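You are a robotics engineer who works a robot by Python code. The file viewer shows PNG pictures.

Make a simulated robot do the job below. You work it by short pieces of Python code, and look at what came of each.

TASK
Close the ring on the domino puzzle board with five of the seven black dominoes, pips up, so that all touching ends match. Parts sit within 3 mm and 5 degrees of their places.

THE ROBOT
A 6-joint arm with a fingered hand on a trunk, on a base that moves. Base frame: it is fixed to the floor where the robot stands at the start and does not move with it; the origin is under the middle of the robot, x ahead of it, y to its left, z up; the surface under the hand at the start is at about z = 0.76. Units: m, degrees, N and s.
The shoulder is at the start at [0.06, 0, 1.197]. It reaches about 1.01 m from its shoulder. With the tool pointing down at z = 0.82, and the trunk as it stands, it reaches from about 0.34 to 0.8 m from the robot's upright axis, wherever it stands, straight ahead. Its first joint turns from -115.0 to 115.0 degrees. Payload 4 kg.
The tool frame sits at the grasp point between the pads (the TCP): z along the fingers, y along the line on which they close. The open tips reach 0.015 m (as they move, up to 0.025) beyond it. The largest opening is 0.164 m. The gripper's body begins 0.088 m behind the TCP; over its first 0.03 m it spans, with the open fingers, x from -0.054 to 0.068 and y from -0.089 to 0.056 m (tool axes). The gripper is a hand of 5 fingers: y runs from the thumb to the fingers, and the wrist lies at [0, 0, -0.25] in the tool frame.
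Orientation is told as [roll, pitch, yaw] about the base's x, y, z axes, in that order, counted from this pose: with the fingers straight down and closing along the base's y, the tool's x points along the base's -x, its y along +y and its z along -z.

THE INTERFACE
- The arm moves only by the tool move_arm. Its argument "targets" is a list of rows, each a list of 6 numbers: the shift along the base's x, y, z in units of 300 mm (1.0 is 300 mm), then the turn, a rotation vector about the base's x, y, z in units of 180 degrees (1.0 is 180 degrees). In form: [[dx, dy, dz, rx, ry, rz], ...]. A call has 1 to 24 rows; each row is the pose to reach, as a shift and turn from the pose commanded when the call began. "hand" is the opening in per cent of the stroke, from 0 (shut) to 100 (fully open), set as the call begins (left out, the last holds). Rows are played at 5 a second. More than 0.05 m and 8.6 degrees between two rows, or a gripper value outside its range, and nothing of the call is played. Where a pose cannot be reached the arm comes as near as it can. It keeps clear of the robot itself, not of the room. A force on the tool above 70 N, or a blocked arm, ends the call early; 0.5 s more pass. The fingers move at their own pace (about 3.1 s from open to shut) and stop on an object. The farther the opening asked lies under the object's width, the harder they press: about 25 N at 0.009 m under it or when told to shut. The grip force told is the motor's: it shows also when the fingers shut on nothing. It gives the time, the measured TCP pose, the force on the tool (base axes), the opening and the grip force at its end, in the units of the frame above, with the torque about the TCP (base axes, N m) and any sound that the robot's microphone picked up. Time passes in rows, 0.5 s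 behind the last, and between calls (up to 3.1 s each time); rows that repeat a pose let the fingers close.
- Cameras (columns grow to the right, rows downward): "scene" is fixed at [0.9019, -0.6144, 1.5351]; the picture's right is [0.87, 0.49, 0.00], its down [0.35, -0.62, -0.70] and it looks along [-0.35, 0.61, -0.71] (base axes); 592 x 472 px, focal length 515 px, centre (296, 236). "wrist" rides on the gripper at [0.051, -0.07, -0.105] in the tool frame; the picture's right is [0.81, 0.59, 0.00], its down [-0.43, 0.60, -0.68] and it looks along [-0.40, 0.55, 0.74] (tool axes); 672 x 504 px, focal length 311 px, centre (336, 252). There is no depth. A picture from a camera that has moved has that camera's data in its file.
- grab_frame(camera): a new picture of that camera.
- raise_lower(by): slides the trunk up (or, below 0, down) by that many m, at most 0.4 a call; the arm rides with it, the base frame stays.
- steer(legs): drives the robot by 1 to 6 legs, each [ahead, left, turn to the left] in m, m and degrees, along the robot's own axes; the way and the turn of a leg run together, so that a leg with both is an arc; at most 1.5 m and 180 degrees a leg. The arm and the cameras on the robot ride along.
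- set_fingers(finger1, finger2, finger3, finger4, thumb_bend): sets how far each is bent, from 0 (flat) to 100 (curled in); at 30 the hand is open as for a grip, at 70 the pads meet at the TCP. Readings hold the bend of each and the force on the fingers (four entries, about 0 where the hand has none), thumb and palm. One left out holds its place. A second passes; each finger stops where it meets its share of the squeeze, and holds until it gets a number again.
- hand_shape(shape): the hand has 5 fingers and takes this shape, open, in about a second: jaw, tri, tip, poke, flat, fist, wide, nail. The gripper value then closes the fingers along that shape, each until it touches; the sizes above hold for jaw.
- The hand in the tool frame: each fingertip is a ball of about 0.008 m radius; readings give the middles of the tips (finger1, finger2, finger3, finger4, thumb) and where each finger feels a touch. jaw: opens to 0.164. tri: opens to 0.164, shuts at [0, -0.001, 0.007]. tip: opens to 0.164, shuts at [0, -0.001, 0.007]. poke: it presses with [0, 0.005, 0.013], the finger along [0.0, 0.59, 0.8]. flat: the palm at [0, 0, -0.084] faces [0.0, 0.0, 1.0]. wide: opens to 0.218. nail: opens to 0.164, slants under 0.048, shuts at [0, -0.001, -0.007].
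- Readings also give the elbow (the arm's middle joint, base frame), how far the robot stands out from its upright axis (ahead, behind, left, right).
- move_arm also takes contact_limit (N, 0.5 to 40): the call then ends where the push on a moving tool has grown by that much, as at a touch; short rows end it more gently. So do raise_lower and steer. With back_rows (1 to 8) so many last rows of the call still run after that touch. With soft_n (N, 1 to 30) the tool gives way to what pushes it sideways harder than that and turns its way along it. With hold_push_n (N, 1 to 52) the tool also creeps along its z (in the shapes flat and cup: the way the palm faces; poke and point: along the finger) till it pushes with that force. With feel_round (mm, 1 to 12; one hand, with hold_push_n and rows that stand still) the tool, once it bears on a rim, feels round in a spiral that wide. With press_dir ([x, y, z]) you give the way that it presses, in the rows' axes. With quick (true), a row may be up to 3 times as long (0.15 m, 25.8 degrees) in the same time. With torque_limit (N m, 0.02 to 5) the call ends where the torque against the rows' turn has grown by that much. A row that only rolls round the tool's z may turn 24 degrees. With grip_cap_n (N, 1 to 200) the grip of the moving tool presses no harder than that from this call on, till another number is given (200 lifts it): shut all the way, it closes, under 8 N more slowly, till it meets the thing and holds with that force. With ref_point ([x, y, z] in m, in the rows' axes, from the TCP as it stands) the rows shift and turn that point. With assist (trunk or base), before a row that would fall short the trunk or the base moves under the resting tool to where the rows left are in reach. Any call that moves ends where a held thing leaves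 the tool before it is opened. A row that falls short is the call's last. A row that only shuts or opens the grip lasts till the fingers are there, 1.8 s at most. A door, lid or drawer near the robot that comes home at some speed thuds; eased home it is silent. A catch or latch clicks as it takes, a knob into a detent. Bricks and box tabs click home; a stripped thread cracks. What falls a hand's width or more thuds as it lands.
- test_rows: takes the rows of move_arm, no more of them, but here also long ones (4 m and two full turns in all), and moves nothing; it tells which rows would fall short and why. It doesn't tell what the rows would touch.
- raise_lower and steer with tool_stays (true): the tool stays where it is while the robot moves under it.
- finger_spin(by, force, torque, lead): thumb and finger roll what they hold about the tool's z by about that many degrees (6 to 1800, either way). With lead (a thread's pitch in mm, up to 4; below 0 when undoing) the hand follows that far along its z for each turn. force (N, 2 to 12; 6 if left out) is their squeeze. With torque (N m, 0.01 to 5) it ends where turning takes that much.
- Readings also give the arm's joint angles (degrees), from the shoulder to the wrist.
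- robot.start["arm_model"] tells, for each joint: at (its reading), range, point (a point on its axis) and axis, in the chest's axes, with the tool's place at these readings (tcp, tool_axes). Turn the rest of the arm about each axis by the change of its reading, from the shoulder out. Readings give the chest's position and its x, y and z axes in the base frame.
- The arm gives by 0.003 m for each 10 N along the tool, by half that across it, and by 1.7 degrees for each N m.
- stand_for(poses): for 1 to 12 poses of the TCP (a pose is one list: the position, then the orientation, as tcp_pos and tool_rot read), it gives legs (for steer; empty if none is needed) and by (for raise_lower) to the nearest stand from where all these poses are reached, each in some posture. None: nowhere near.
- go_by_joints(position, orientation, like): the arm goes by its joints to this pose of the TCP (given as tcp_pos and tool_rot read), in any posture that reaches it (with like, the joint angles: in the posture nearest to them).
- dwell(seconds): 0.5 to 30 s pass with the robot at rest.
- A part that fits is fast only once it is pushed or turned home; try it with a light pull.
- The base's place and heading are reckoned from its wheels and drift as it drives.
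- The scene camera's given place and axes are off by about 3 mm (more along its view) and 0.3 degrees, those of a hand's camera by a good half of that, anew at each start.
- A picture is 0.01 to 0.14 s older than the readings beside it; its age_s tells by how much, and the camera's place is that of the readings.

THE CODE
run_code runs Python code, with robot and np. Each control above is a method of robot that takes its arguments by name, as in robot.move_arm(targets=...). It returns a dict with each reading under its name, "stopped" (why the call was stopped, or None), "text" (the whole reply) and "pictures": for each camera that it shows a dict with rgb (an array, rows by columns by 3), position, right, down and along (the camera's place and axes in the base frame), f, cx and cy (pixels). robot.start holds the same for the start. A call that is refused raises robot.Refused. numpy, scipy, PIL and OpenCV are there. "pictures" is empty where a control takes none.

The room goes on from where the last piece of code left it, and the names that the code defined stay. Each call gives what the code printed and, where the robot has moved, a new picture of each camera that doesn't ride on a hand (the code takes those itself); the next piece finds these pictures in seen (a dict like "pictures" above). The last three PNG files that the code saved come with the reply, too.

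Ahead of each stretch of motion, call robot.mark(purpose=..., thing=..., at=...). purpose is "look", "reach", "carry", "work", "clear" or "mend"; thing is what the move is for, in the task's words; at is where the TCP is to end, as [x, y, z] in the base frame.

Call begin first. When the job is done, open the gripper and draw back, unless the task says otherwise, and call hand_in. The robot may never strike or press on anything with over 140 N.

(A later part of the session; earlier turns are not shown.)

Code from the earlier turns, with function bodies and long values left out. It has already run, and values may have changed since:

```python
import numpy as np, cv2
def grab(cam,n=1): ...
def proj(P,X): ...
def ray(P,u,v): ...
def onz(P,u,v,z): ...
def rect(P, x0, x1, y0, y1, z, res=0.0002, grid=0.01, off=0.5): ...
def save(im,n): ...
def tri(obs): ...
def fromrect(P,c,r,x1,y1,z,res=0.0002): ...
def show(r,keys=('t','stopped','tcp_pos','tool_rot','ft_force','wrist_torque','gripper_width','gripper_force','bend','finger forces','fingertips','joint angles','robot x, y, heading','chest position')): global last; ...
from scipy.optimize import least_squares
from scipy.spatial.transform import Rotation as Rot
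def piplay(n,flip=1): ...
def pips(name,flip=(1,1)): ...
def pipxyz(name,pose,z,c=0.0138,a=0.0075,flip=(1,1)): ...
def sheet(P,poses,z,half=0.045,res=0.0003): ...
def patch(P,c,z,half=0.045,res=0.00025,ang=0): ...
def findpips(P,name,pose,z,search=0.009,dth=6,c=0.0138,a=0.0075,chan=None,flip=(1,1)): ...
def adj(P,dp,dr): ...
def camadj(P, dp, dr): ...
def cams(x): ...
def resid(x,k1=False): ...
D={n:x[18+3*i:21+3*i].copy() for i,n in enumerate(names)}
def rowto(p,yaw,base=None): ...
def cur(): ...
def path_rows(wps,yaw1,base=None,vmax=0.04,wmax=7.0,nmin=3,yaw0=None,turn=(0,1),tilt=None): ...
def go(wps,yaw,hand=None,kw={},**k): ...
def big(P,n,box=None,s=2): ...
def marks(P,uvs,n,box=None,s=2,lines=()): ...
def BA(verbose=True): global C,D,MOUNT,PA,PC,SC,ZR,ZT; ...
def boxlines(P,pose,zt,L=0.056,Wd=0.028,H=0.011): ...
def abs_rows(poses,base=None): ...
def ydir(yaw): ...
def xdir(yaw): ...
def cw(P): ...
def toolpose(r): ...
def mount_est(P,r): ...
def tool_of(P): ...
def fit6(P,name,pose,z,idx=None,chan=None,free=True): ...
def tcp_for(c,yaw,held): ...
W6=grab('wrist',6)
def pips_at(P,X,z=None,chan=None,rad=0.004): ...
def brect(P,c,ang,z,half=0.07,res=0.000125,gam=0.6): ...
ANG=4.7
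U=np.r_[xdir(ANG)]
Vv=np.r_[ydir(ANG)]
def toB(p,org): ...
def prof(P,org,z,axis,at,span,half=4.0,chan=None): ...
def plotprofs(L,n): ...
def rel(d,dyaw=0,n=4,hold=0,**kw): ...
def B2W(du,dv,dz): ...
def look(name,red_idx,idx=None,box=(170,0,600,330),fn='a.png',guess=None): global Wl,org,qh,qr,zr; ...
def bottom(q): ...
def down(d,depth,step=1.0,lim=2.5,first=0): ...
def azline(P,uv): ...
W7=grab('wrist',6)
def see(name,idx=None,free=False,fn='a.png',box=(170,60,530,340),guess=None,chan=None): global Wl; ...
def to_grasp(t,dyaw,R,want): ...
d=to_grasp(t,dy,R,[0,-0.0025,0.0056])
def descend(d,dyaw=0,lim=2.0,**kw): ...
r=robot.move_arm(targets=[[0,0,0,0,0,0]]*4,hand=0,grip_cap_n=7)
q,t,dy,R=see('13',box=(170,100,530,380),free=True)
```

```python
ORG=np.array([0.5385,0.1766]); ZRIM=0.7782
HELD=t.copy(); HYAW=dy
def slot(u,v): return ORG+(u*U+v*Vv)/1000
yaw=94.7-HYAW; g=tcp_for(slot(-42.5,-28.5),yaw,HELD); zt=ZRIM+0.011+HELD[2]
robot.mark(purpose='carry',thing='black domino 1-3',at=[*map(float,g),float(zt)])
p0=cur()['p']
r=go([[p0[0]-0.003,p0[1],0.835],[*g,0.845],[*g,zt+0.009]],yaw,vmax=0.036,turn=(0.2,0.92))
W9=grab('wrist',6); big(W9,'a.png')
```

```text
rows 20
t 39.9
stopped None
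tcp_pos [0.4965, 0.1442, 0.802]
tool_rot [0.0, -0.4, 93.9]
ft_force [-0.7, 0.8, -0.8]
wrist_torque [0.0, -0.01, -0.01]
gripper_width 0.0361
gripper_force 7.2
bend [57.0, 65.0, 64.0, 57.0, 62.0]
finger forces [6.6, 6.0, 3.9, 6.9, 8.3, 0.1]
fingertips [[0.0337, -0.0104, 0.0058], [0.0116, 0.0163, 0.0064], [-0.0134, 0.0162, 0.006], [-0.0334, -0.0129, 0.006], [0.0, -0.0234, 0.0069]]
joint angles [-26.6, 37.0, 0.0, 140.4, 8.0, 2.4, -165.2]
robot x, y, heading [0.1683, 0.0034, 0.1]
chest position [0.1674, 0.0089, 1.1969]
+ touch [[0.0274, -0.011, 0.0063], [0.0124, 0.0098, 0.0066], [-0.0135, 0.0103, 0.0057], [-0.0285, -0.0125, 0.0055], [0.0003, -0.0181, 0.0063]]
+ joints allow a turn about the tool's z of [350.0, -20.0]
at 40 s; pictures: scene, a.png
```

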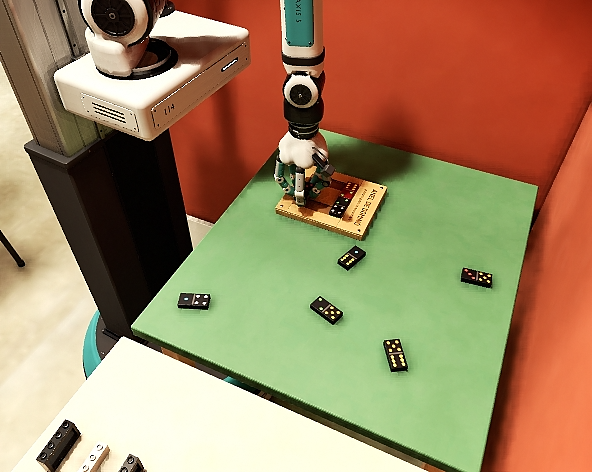

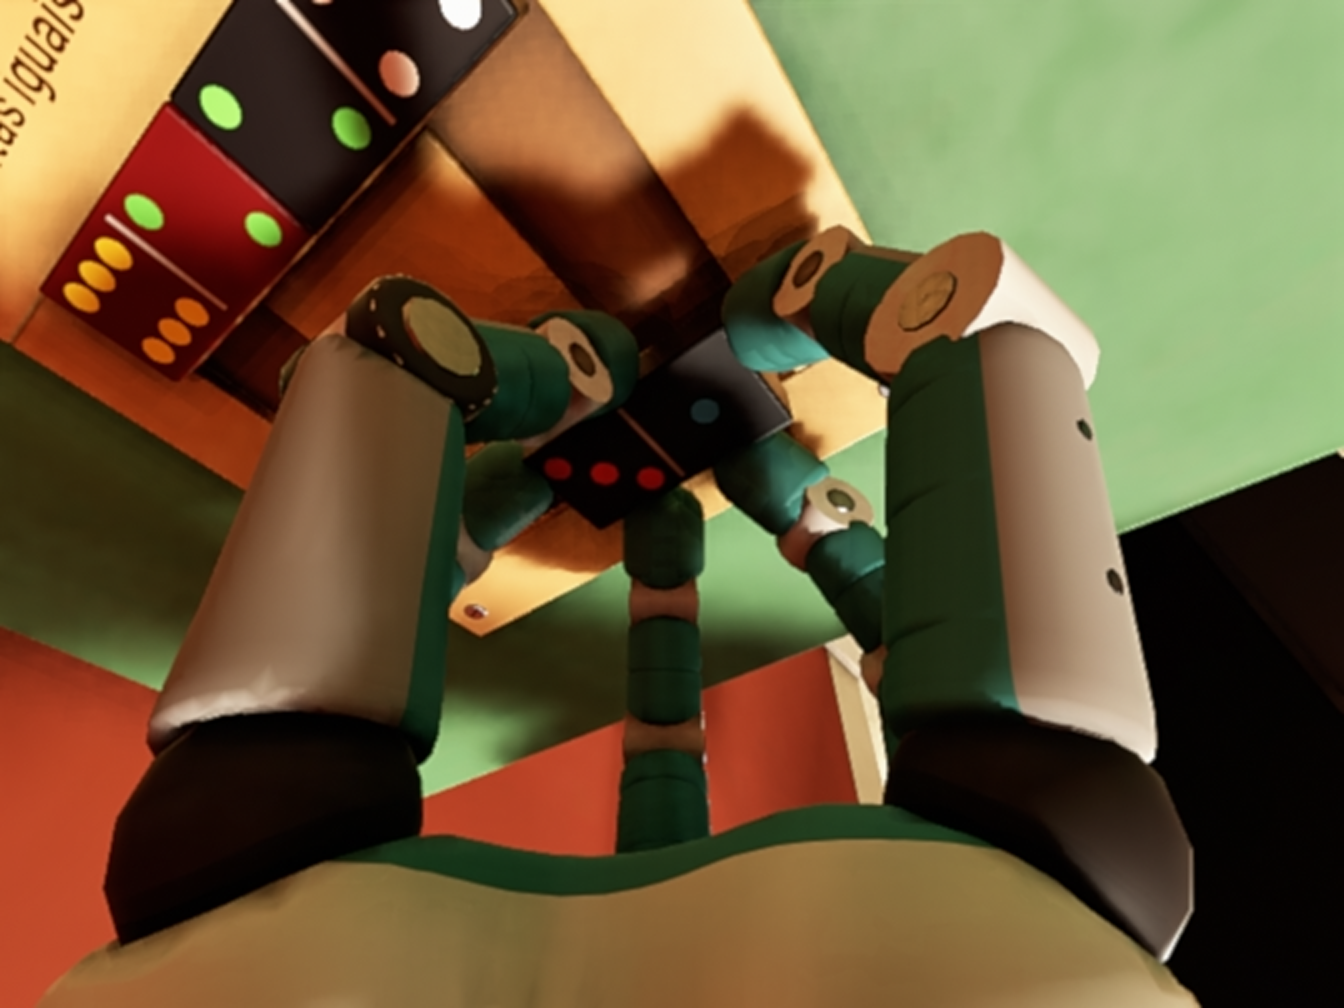

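```python
# board frame: metres, origin ring centre at rim top
BM={'62':np.array([0.04295,0.02815,-90,0.007]),'24':np.array([0.04279,-0.02802,-90,0.0072])}
def world2board(P):
    Rz=Rot.from_euler('z',-ANG,degrees=True).as_matrix(); Q=dict(P)
    Q['position']=Rz@(P['position']-np.r_[ORG,ZRIM])
    for k in('right','down','along'): Q[k]=Rz@P[k]
    return Q
def bcam(Wp,use,verbose=True):
    Q0=world2board(cw(Wp)); Q=Q0
    X=np.vstack([pipxyz(n,BM[n][:3],BM[n][3],PC,PA)[i] for n,i in use.items()])
    ch=sum([[1 if n=='62' else None]*len(i) for n,i in use.items()],[])
    for it in range(3):
        uv=np.vstack([pips_at(Q,[x_],chan=c) for x_,c in zip(X,ch)])
        s=least_squares(lambda k:np.r_[(proj(adj(Q0,k[:3],k[3:]),X)-uv).ravel()/0.08,k[:3]/0.002,k[3:]/0.002],np.zeros(6),x_scale=0.001,loss='soft_l1')
        Q=adj(Q0,s.x[:3],s.x[3:])
    e=np.linalg.norm(proj(Q,X)-uv,axis=1)
    if verbose: print('cam shift mm',s.x[:3]*1000,'rot deg',np.degrees(s.x[3:]),'res',e.round(2))
    return Q,uv
def bheld(Wp,Q,name,idx=None,guess=None,free=True):
    if guess is None:
        p,R=tool_of(Wp); c=p+R@HELD; yaw=np.degrees(np.arctan2(-R[1,0],-R[0,0]))+HYAW-ANG
        P=cw(Wp); cc=np.array([(c-P['position'])@P[k] for k in('right','down','along')])
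        c=Q['position']+cc[0]*Q['right']+cc[1]*Q['down']+cc[2]*Q['along']; guess=np.r_[c,0,0,yaw]
    q,sd,e,uv=fit6(Q,name,guess[[0,1,5]],guess[2],idx=idx,free=free)
    print(name,'top',(q[:3]*1000).round(2),'rpy',q[3:].round(2),'| bottom',(bottom(q)*1000).round(2),'sd',(sd[:3]*1000).round(2),'err',round(e,3))
    return q,uv
Q7,uv=bcam(W7,{'62':list(range(8)),'24':list(range(6))})
for n in BM: bheld(W7,Q7,n,guess=np.r_[BM[n][:2],BM[n][3],0,0,BM[n][2]],free=False) if n!='62' else None
Q,uv=bcam(W9,{'62':list(range(8)),'24':[0,1,2]})
qh,uv2=bheld(W9,Q,'13'); bheld(W9,Q,'13',free=False)
marks(W9,np.r_[uv,uv2],'a.png',(0,0,450,330),3)
save(brect(Q,[0,0],0,0.0,half=0.075,res=0.00014),'b.png'); save(brect(Q7,[0,0],0,0.0,half=0.075,res=0.00014),'c.png')
```

```text
cam shift mm [-2.0769 -0.2994 -1.1305] rot deg [-0.0251  0.0008 -0.1017] res [0.01 0.02 0.07 0.08 0.04 0.04 0.09 0.09 0.07 0.04 0.02 0.11 0.02 0.09]
24 top [ 42.86 -28.08   7.03] rpy [ -0.     0.   -89.99] | bottom [ 42.86 -28.08  -3.97] sd [0.09 0.08 0.22] err 0.043
cam shift mm [ 0.6786 -0.3056 -1.5984] rot deg [-0.0058 -0.094  -0.1638] res [0.02 0.08 0.09 0.05 0.07 0.06 0.16 0.13 0.24 0.15 0.04]
13 top [-41.28 -27.44  19.29] rpy [ 0.08 -0.7  90.55] | bottom [-41.29 -27.31   8.29] sd [0.28 0.21 0.47] err 0.007
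13 top [-40.97 -27.67  19.82] rpy [ 0.   -0.   90.93] | bottom [-40.97 -27.67   8.82] sd [0.11 0.1  0.18] err 0.044
at 40 s; pictures: a.png, b.png, c.png
```

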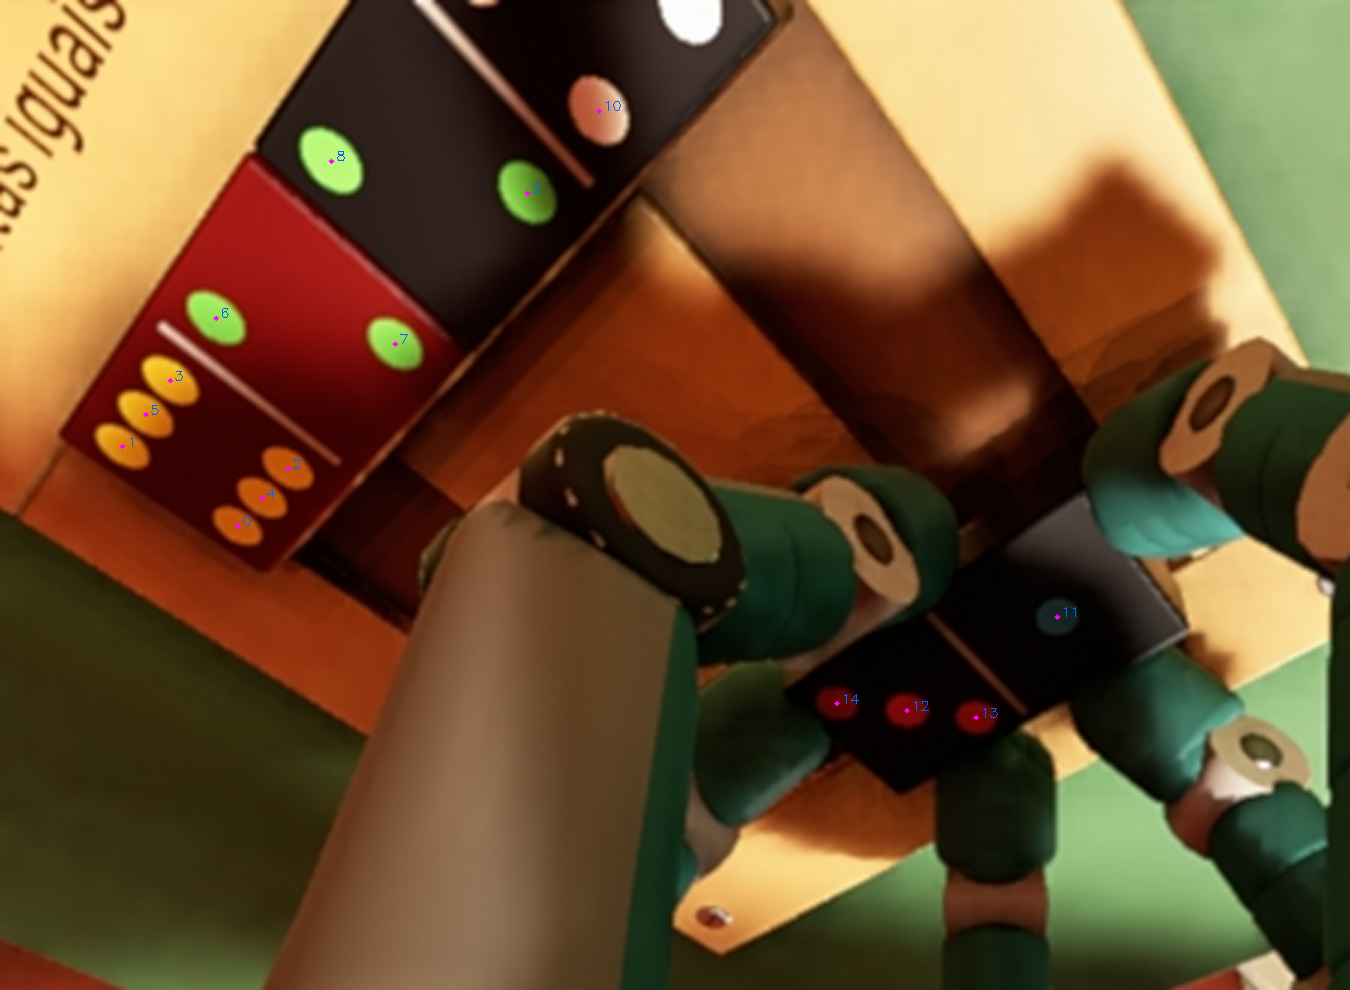

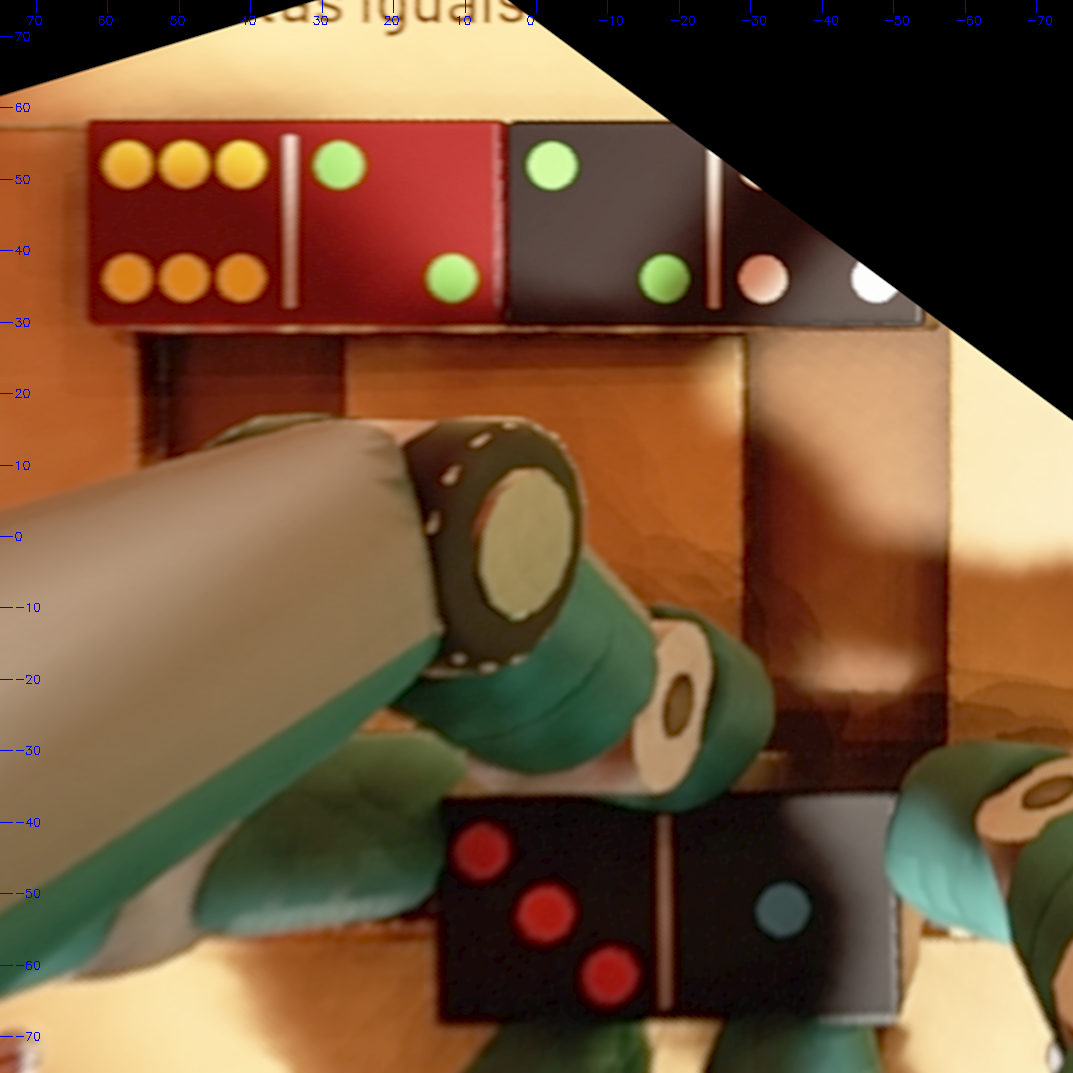

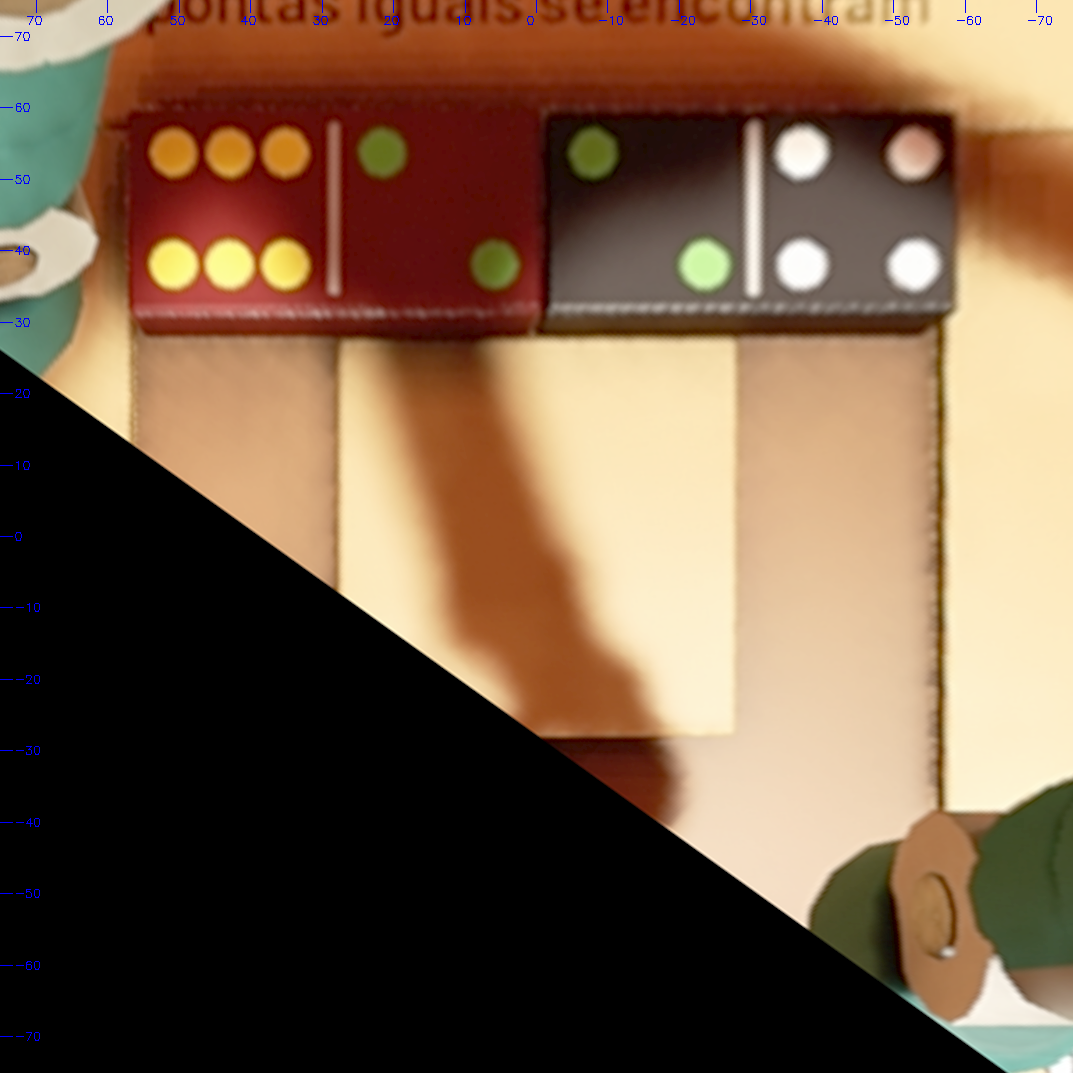

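```python
def bprof(Q,z,axis,at,span,half=4.0):
    t=np.arange(-half,half+.01,0.1)+at; s=np.linspace(span[0],span[1],40); T,S_=np.meshgrid(t,s)
    a,b=(T,S_) if axis=='u' else (S_,T)
    uv=proj(Q,np.dstack([a/1000,b/1000,np.full(T.shape,z)])).astype(np.float32)-0.5
    return t,cv2.remap(Q['rgb'].astype(np.float32),uv[...,0],uv[...,1],cv2.INTER_CUBIC).mean(0)
Q9=Q; Q6,_=bcam(W6,{'62':[0,2,3,4,5,6,7]})
print(Q9['position'],Q7['position'],Q6['position'])
z=-0.001
plotprofs([('9 rim right',bprof(Q9,z,'v',-57,(-25,22))),('9 isl right',bprof(Q9,z,'v',-28,(-8,10))),('9 isl left',bprof(Q9,z,'v',28,(19,26))),('9 rim left',bprof(Q9,z,'v',57,(15,26))),
('9 rim near',bprof(Q9,z,'u',-57,(22,40))),('9 rim near',bprof(Q9,z,'u',-57,(-57,-54.5))),('9 rim far (seam)',bprof(Q9,z,'u',57,(66,73))),('9 isl far',bprof(Q9,z,'u',28,(-28,-26))),
('7 rim right',bprof(Q7,z,'v',-57,(-30,22))),('7 isl right',bprof(Q7,z,'v',-28,(-25,22))),('7 isl left',bprof(Q7,z,'v',28,(-5,22))),('7 rim left',bprof(Q7,z,'v',57,(15,26))),
('7 isl near',bprof(Q7,z,'u',-28,(-15,-3))),('7 isl far',bprof(Q7,z,'u',28,(-26,0))),('6 rim near',bprof(Q6,z,'u',-57,(-53,-45))),('6 isl near',bprof(Q6,z,'u',-28,(-25,-5)))],'a.png')
```

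```text
cam shift mm [ 0.4706 -0.2316 -0.3305] rot deg [-0.0324  0.0188  0.0051] res [0.07 0.12 0.08 0.01 0.05 0.17 0.01]
[ 0.0225 -0.081   0.1283] [-0.0234  0.0238  0.165 ] [-0.022   0.0211  0.1281]
at 40 s; pictures: a.png
```

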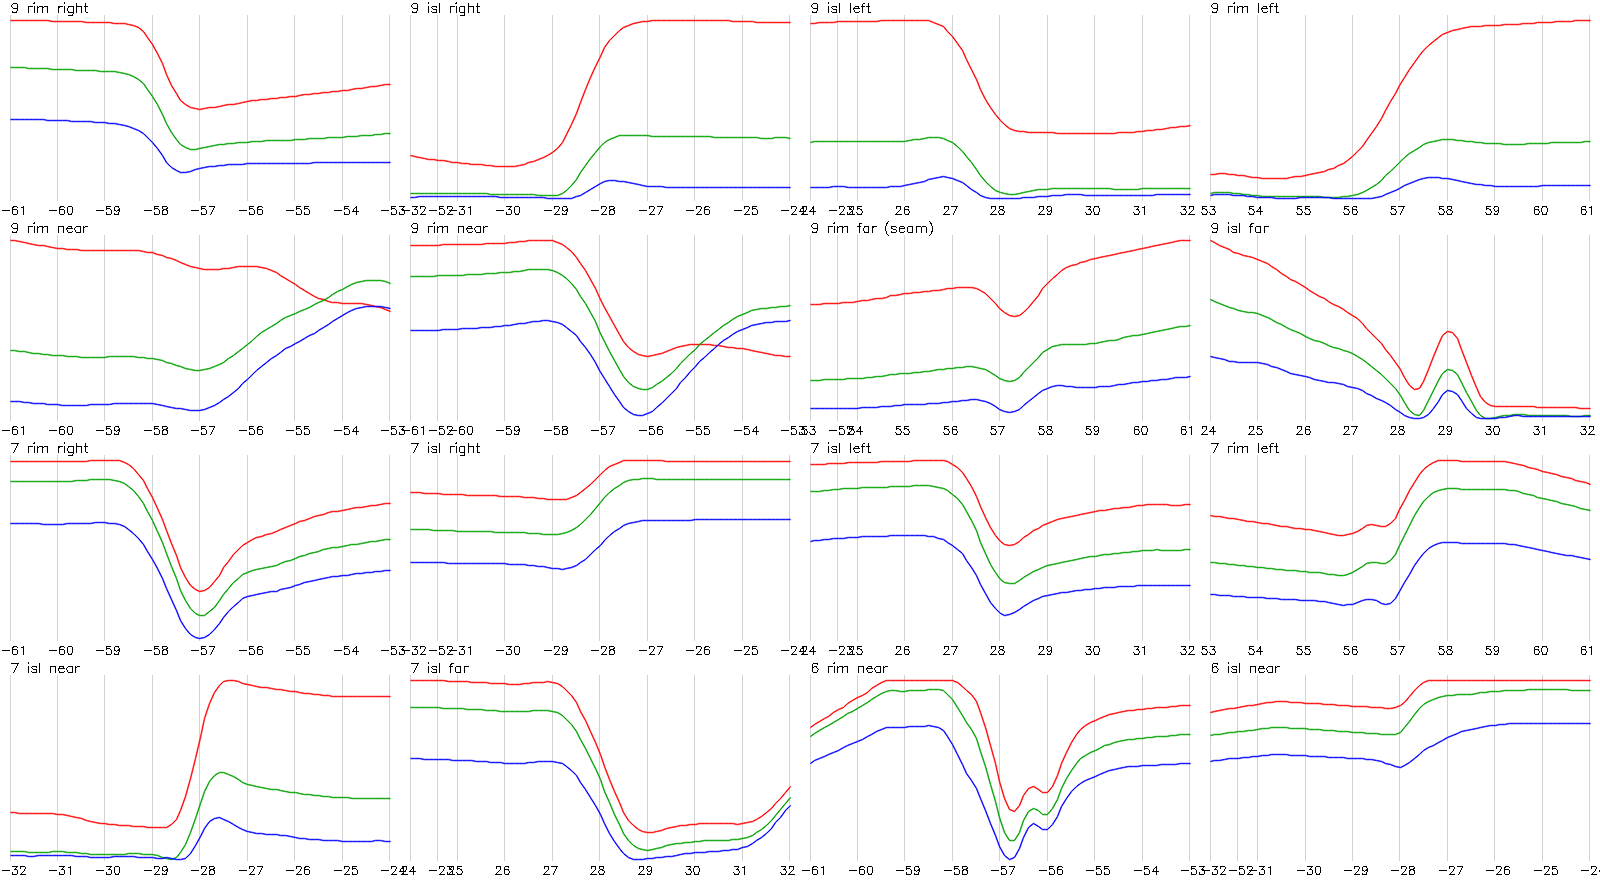

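```python
def blook(name,use,idx=None,guess=None,box=(0,0,500,340),free=True):
    global Wl,Q,qh
    Wl=grab('wrist',6); Q,uv=bcam(Wl,use); qh,uv2=bheld(Wl,Q,name,idx,guess,free); marks(Wl,np.r_[uv,uv2],'a.png',box,3)
rel(B2W(-1.45,-1.7,-6.5),dyaw=-0.6,n=3)
blook('13',{'62':list(range(8)),'24':[0,1,2]})
```

```text
t 41.0
stopped None
tcp_pos [0.4931, 0.1434, 0.7967]
tool_rot [0.0, -0.2, 93.4]
ft_force [-0.5, -0.1, -1.1]
wrist_torque [0.07, -0.03, 0.04]
gripper_width 0.0361
gripper_force 6.4
bend [57.0, 65.0, 64.0, 57.0, 62.0]
finger forces [6.5, 6.0, 3.8, 6.9, 8.3, 0.0]
fingertips [[0.0337, -0.0104, 0.0058], [0.0116, 0.0163, 0.0064], [-0.0134, 0.0162, 0.006], [-0.0334, -0.0129, 0.006], [0.0, -0.0234, 0.0069]]
joint angles [-26.5, 38.2, 0.0, 140.3, 9.6, 1.4, -166.5]
robot x, y, heading [0.1684, 0.0034, 0.1]
chest position [0.1674, 0.0089, 1.1969]
+ touch [[0.0274, -0.0113, 0.0062], [0.0112, 0.0099, 0.0063], [-0.0124, 0.0104, 0.0061], [-0.0295, -0.0121, 0.0059], [0.0001, -0.0185, 0.0071]]
+ joints allow a turn about the tool's z of [360.0, -30.0]
cam shift mm [ 0.132  -0.0641  0.0276] rot deg [ 0.0116 -0.0668 -0.1217] res [0.07 0.07 0.06 0.04 0.01 0.05 0.1  0.15 0.26 0.11 0.1 ]
13 top [-43.08 -29.48  13.02] rpy [ 0.14 -0.62 89.97] | bottom [-43.1  -29.36   2.02] sd [0.27 0.21 0.47] err 0.003
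at 41 s; pictures: scene, a.png
```

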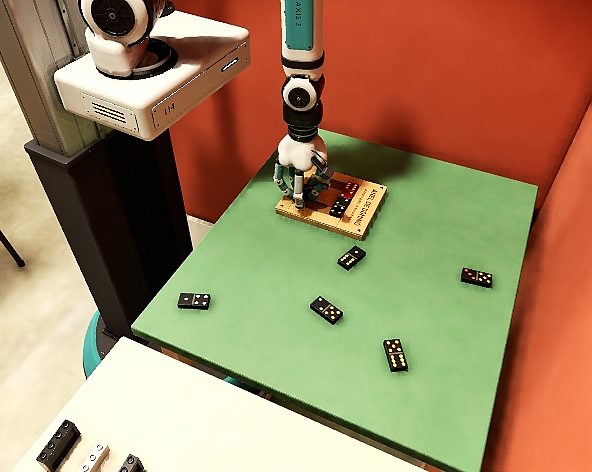

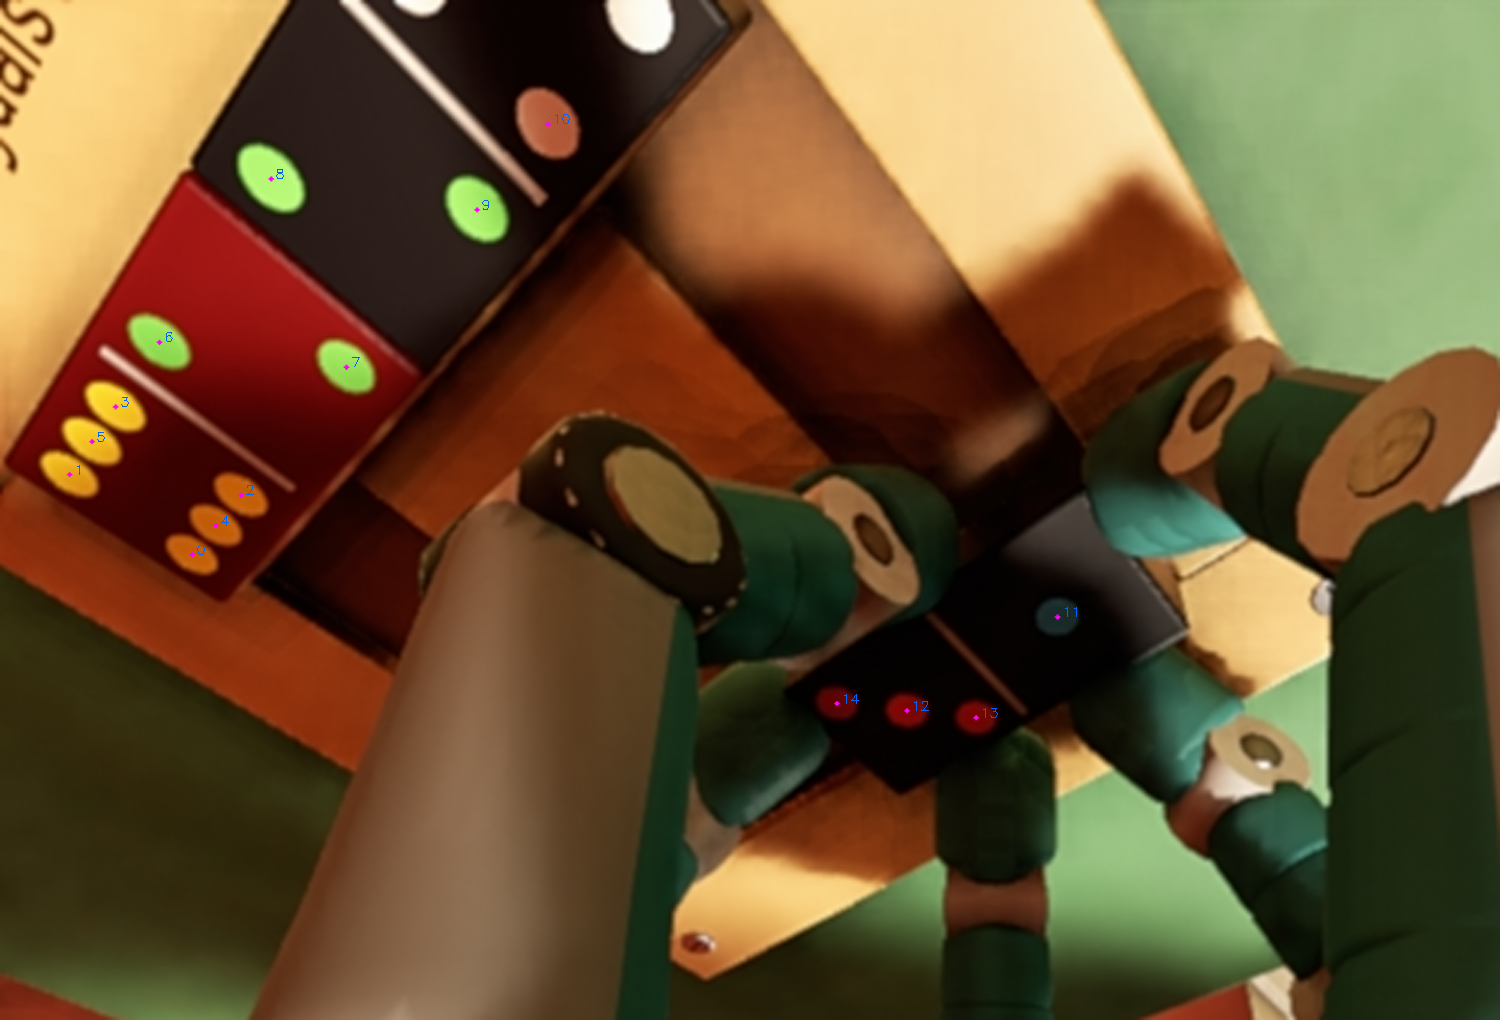

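```python
down((0.55,0.3),8)
blook('13',{'62':[0,2,3,4,5,6,7],'24':[0,1,2]})
```

```text
t 42.5
stopped stopped in row 5: the force on the tool changed by as much as was asked; the commanded pose now lies on the row's line, as far along as the tool got
tcp_pos [0.4954, 0.1439, 0.7944]
tool_rot [0.0, -0.2, 93.4]
ft_force [-0.1, 0.5, -0.4]
wrist_torque [0.03, -0.01, 0.02]
gripper_width 0.0355
gripper_force 7.5
bend [57.0, 65.0, 64.0, 56.0, 62.0]
finger forces [6.9, 5.6, 3.3, 6.6, 8.3, 0.0]
fingertips [[0.0334, -0.0129, 0.0059], [0.0116, 0.0163, 0.0064], [-0.0137, 0.0177, 0.0071], [-0.0341, -0.0121, 0.0072], [0.0, -0.0234, 0.0069]]
joint angles [-26.6, 38.7, 0.0, 140.0, 11.7, 1.2, -168.4]
robot x, y, heading [0.1684, 0.0034, 0.1]
chest position [0.1675, 0.0089, 1.1968]
+ touch [[0.027, -0.0127, 0.0058], [0.0118, 0.0097, 0.0055], [-0.0131, 0.0102, 0.0076], [-0.0291, -0.0128, 0.0074], [-0.0003, -0.0181, 0.0067]]
+ joints allow a turn about the tool's z of [360.0, -40.0]
+ stopped in row 5 the force on the tool changed by as much as was asked; the commanded pose now lies on the row's line, as far along as the tool got
cam shift mm [ 0.6307  0.13   -1.1646] rot deg [-0.069  -0.0841 -0.1114] res [0.05 0.04 0.04 0.01 0.07 0.12 0.15 0.29 0.13 0.13]
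13 top [-42.4  -28.57  10.23] rpy [-0.47  0.07 89.99] | bottom [-42.31 -28.58  -0.76] sd [0.27 0.21 0.47] err 0.019
at 43 s; pictures: scene, a.png
```

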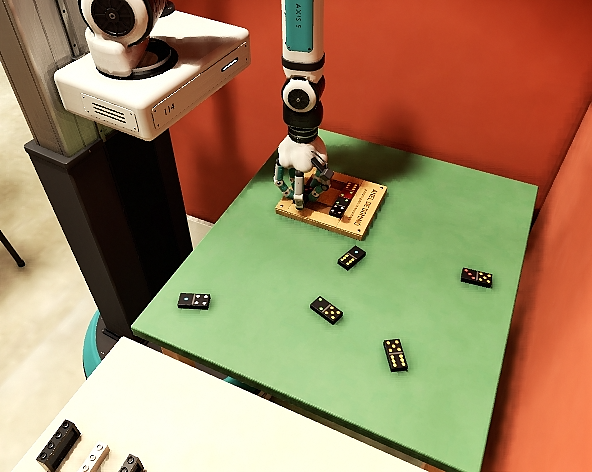

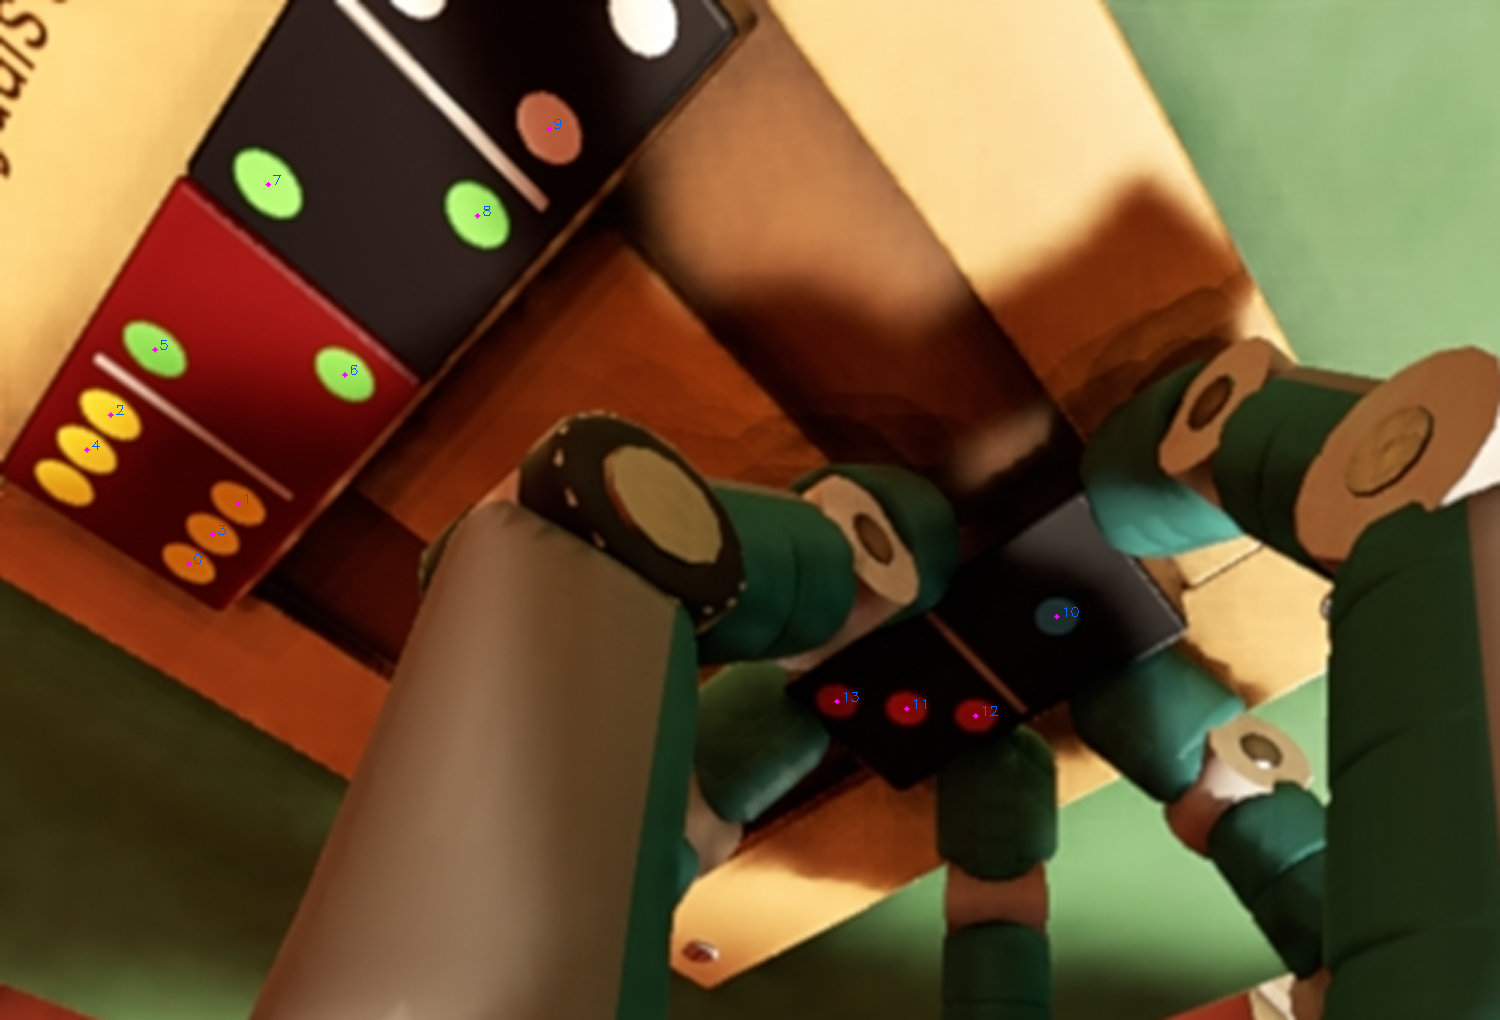

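```python
robot.mark(purpose='clear',thing='black domino 1-3',at=[0.495,0.144,0.845])
r=robot.move_arm(targets=[[0,0,0,0,0,0],[0,0,0.001/0.3,0,0,0],[0,0,0.003/0.3,0,0,0]],hand=43); show(r)
gq=qh.copy(); gq[2]=0.007
blook('13',{'62':[0,2,3,4,5,6,7],'24':[0,1,2]},guess=gq)
```

```text
t 44.8
stopped None
tcp_pos [0.4967, 0.1441, 0.797]
tool_rot [0.0, -0.3, 93.4]
ft_force [-0.5, 0.1, -0.5]
wrist_torque [-0.01, 0.0, 0.0]
gripper_width 0.072
gripper_force 0.1
bend [50.0, 53.0, 53.0, 51.0, 53.0]
finger forces [0.0, 0.1, 0.0, 0.0, 0.1, 0.1]
fingertips [[0.0474, -0.0155, 0.0073], [0.0255, 0.0352, 0.0072], [-0.025, 0.0335, 0.0069], [-0.0449, -0.0158, 0.0071], [-0.0011, -0.0423, 0.0064]]
joint angles [-26.5, 38.2, 0.0, 140.1, 11.5, 1.5, -168.3]
robot x, y, heading [0.1684, 0.0034, 0.1]
chest position [0.1674, 0.0089, 1.1969]
+ joints allow a turn about the tool's z of [360.0, -30.0]
cam shift mm [-0.4313 -0.5356 -0.4948] rot deg [-0.117  -0.0386 -0.1085] res [ 0.07 20.23  0.03 17.91  0.08  0.11  4.05  0.21  0.07  0.24]
13 top [-42.57 -28.92   6.73] rpy [-0.31 -0.07 90.61] | bottom [-42.51 -28.91  -4.27] sd [0.29 0.22 0.51] err 0.005
at 45 s; pictures: scene, a.png
```

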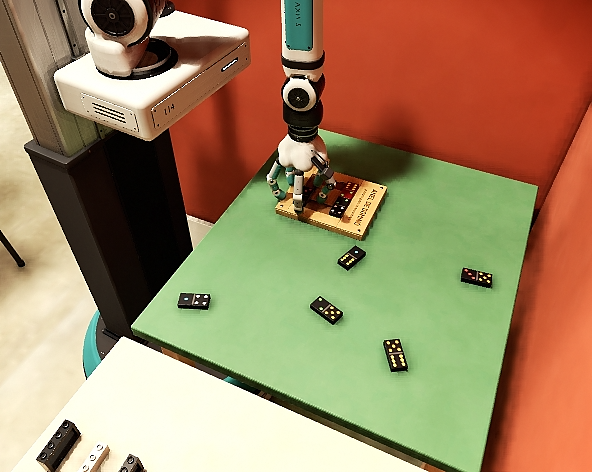

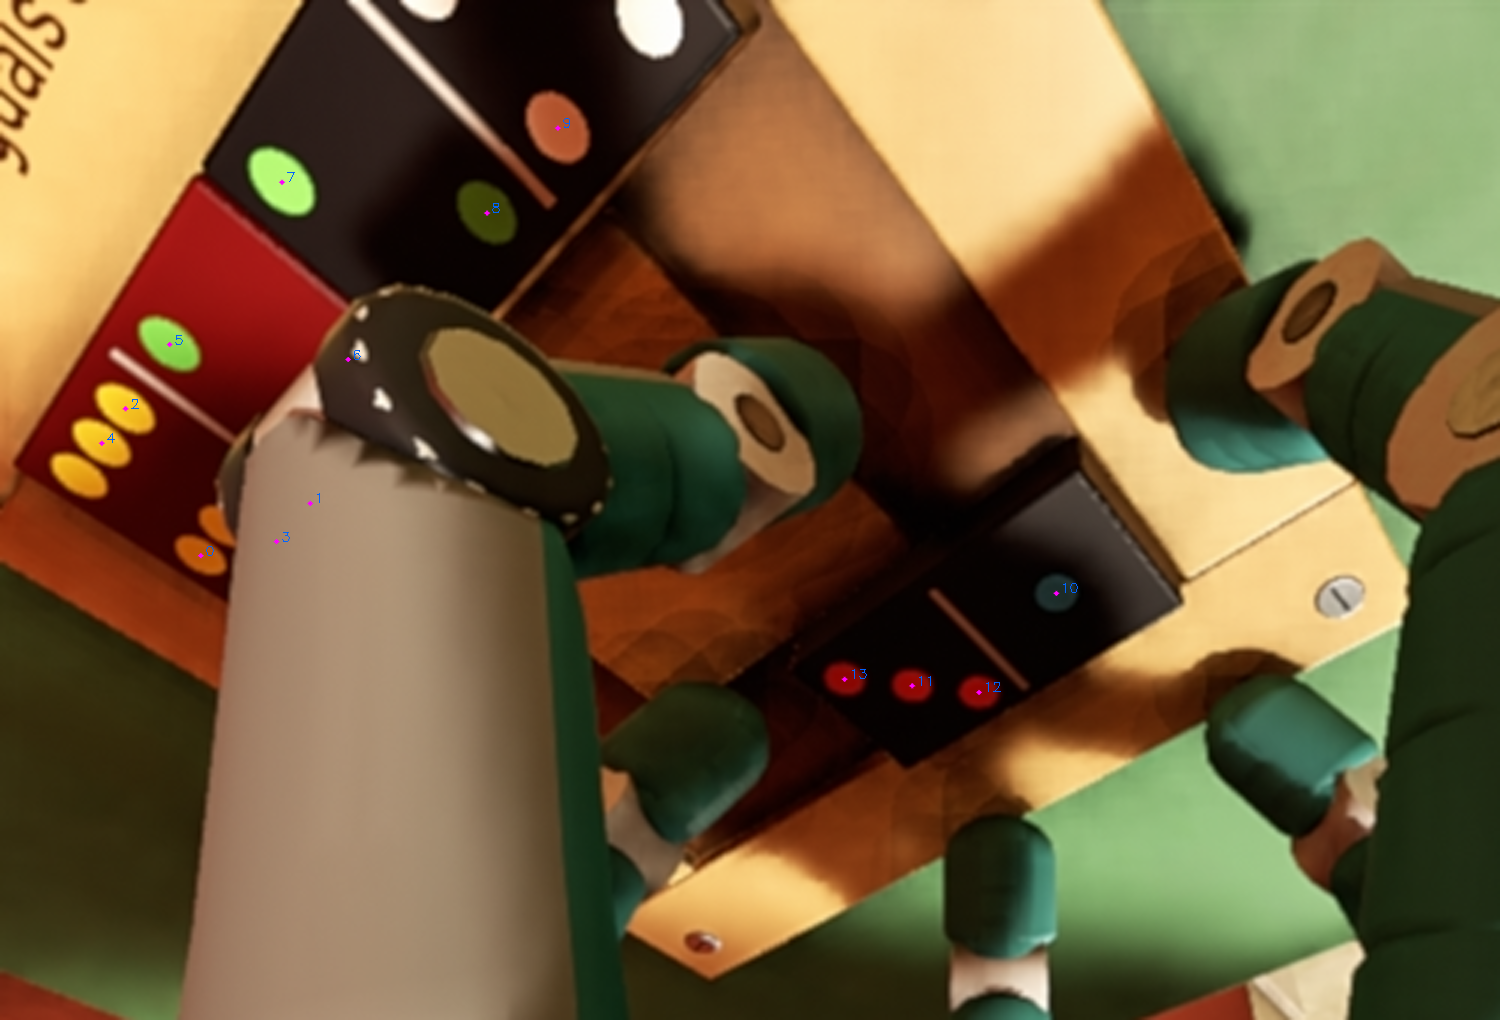

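```python
BM['13']=np.array([-0.04257,-0.0289,90.6,0.007])
g=D['35'][:2]+0.0025*ydir(11.3)+[-0.001,0]
robot.mark(purpose='reach',thing='black domino 3-5',at=[*map(float,g),0.777])
p0=cur()['p']
r=go([[p0[0],p0[1],0.84],[g[0]-0.02,g[1],0.835],[*g,0.803]],11.3,vmax=0.036,turn=(0.08,0.88))
q,t,dy,R=see('35')
```

```text
rows 18
t 48.9
stopped None
tcp_pos [0.8937, 0.119, 0.802]
tool_rot [0.1, 0.1, 10.9]
ft_force [0.4, 0.3, -0.4]
wrist_torque [0.02, -0.02, 0.0]
gripper_width 0.0694
gripper_force 0.1
bend [53.0, 53.0, 53.0, 53.0, 53.0]
finger forces [0.0, 0.0, 0.0, 0.0, 0.1, 0.1]
fingertips [[0.0415, -0.0127, 0.0073], [0.0255, 0.0352, 0.0072], [-0.025, 0.0335, 0.0069], [-0.0412, -0.0136, 0.007], [-0.0011, -0.0423, 0.0064]]
joint angles [-9.3, 68.7, 0.0, 62.1, 0.0, 49.2, -91.5]
robot x, y, heading [0.1684, 0.0034, 0.1]
chest position [0.169, 0.0089, 1.1979]
+ joints allow a turn about the tool's z of [260.0, -80.0]
35 [ 0.8959  0.1162  0.7713  0.0003 -0.0001 11.4295] sd [0.0513 0.0884 0.1577] err 0.05 | in tool [-1.5074 -2.5118 30.9191] dyaw 0.51
at 49 s; pictures: scene, a.png
```

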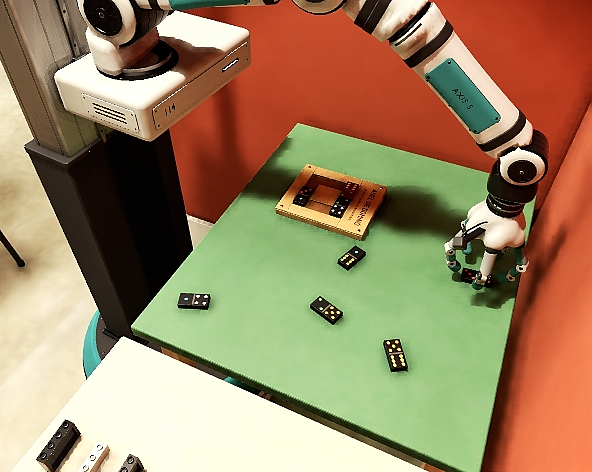

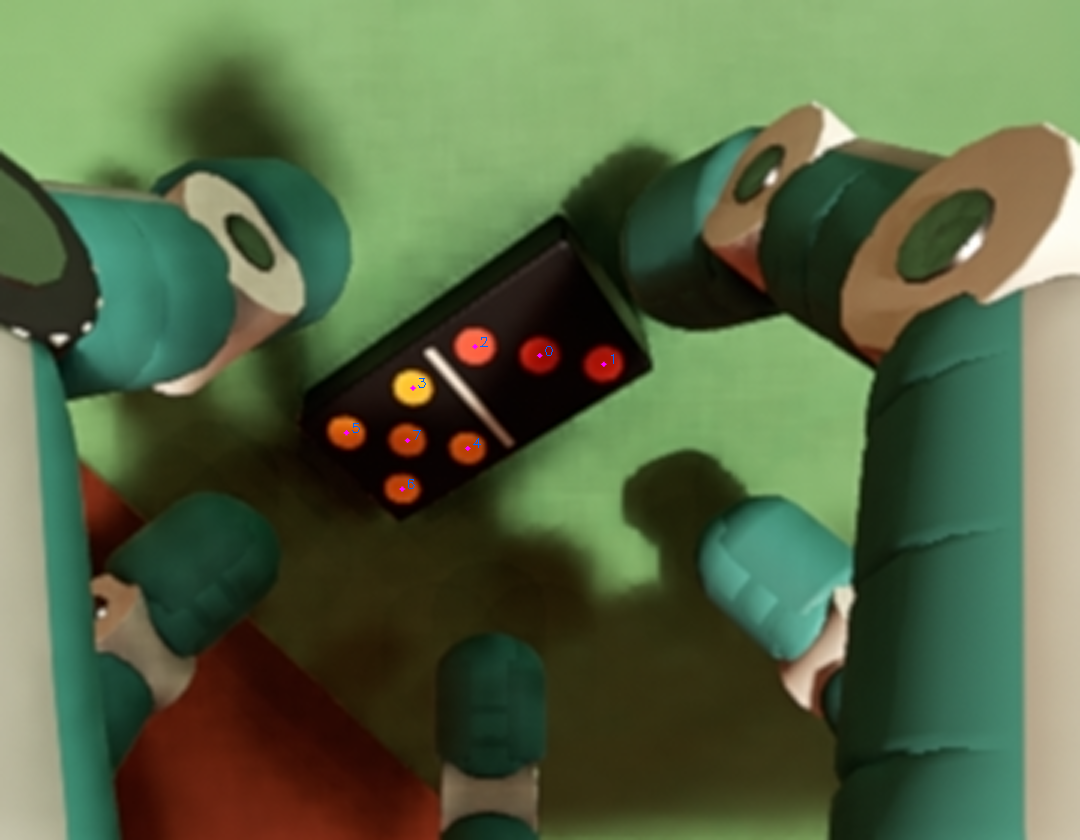

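```python
d=to_grasp(t,dy,R,[0,-0.0025,0.0054]); print(d)
r=descend(d,dy)
q,t,dy,R=see('35',box=(170,100,530,380))
if r['stopped'] is None and abs(t[0])<0.003 and abs(t[1]+0.0025)<0.003 and 0.004<t[2]<0.006:
    r=robot.move_arm(targets=[[0,0,0,0,0,0]]*2,hand=0,grip_cap_n=7); show(r)
    q,t,dy,R=see('35',box=(170,100,530,380),free=True)
```

```text
[ 0.0015  0.0003 -0.0255]
t 50.5
stopped None
tcp_pos [0.8946, 0.1206, 0.777]
tool_rot [-0.2, 0.1, 11.5]
ft_force [-0.4, 0.5, 0.0]
wrist_torque [-0.03, 0.0, 0.02]
gripper_width 0.0694
gripper_force 0.1
bend [53.0, 53.0, 53.0, 53.0, 53.0]
finger forces [0.0, 0.0, 0.1, 0.1, 0.0, 0.0]
fingertips [[0.0415, -0.0127, 0.0073], [0.0255, 0.0352, 0.0072], [-0.025, 0.0335, 0.0069], [-0.0412, -0.0136, 0.007], [-0.0011, -0.0423, 0.0064]]
joint angles [-9.5, 72.0, 0.0, 59.7, 0.0, 48.3, -91.8]
robot x, y, heading [0.1684, 0.0034, 0.1]
chest position [0.1691, 0.0089, 1.1979]
+ joints allow a turn about the tool's z of [260.0, -80.0]
35 [ 0.8968  0.1165  0.7721  0.0006 -0.0002 11.3567] sd [0.0442 0.0776 0.1143] err 0.05 | in tool [-0.5472 -4.0537  5.2081] dyaw -0.0
t 52.4
stopped None
tcp_pos [0.8945, 0.1205, 0.7774]
tool_rot [-0.2, 0.1, 11.5]
ft_force [0.5, 0.7, -0.1]
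wrist_torque [0.03, 0.0, 0.0]
gripper_width 0.0356
gripper_force 7.1
bend [56.0, 63.0, 63.0, 56.0, 63.0]
finger forces [1.2, 1.1, 0.9, 1.2, 1.7, 0.1]
fingertips [[0.034, -0.0109, 0.0069], [0.0131, 0.0183, 0.0074], [-0.0132, 0.0182, 0.0076], [-0.0361, -0.0107, 0.0064], [-0.001, -0.0236, 0.007]]
joint angles [-9.5, 72.0, 0.0, 59.7, 0.0, 48.3, -91.9]
robot x, y, heading [0.1684, 0.0034, 0.1]
chest position [0.169, 0.0089, 1.1979]
+ mean force [-0.17, 0.0, 0.22]
+ touch [[0.0273, -0.0107, 0.007], [0.014, 0.012, 0.0075], [-0.0131, 0.0109, 0.0069], [-0.0291, -0.0106, 0.0072], [-0.0004, -0.0163, 0.0072]]
+ joints allow a turn about the tool's z of [260.0, -80.0]
35 [ 0.8965  0.1178  0.7721  0.2179 -0.0398 11.1397] sd [0.0561 0.1112 0.1646] err 0.05 | in tool [-0.5357 -2.6768  5.5669] dyaw -0.22
at 52 s; pictures: scene, a.png
```

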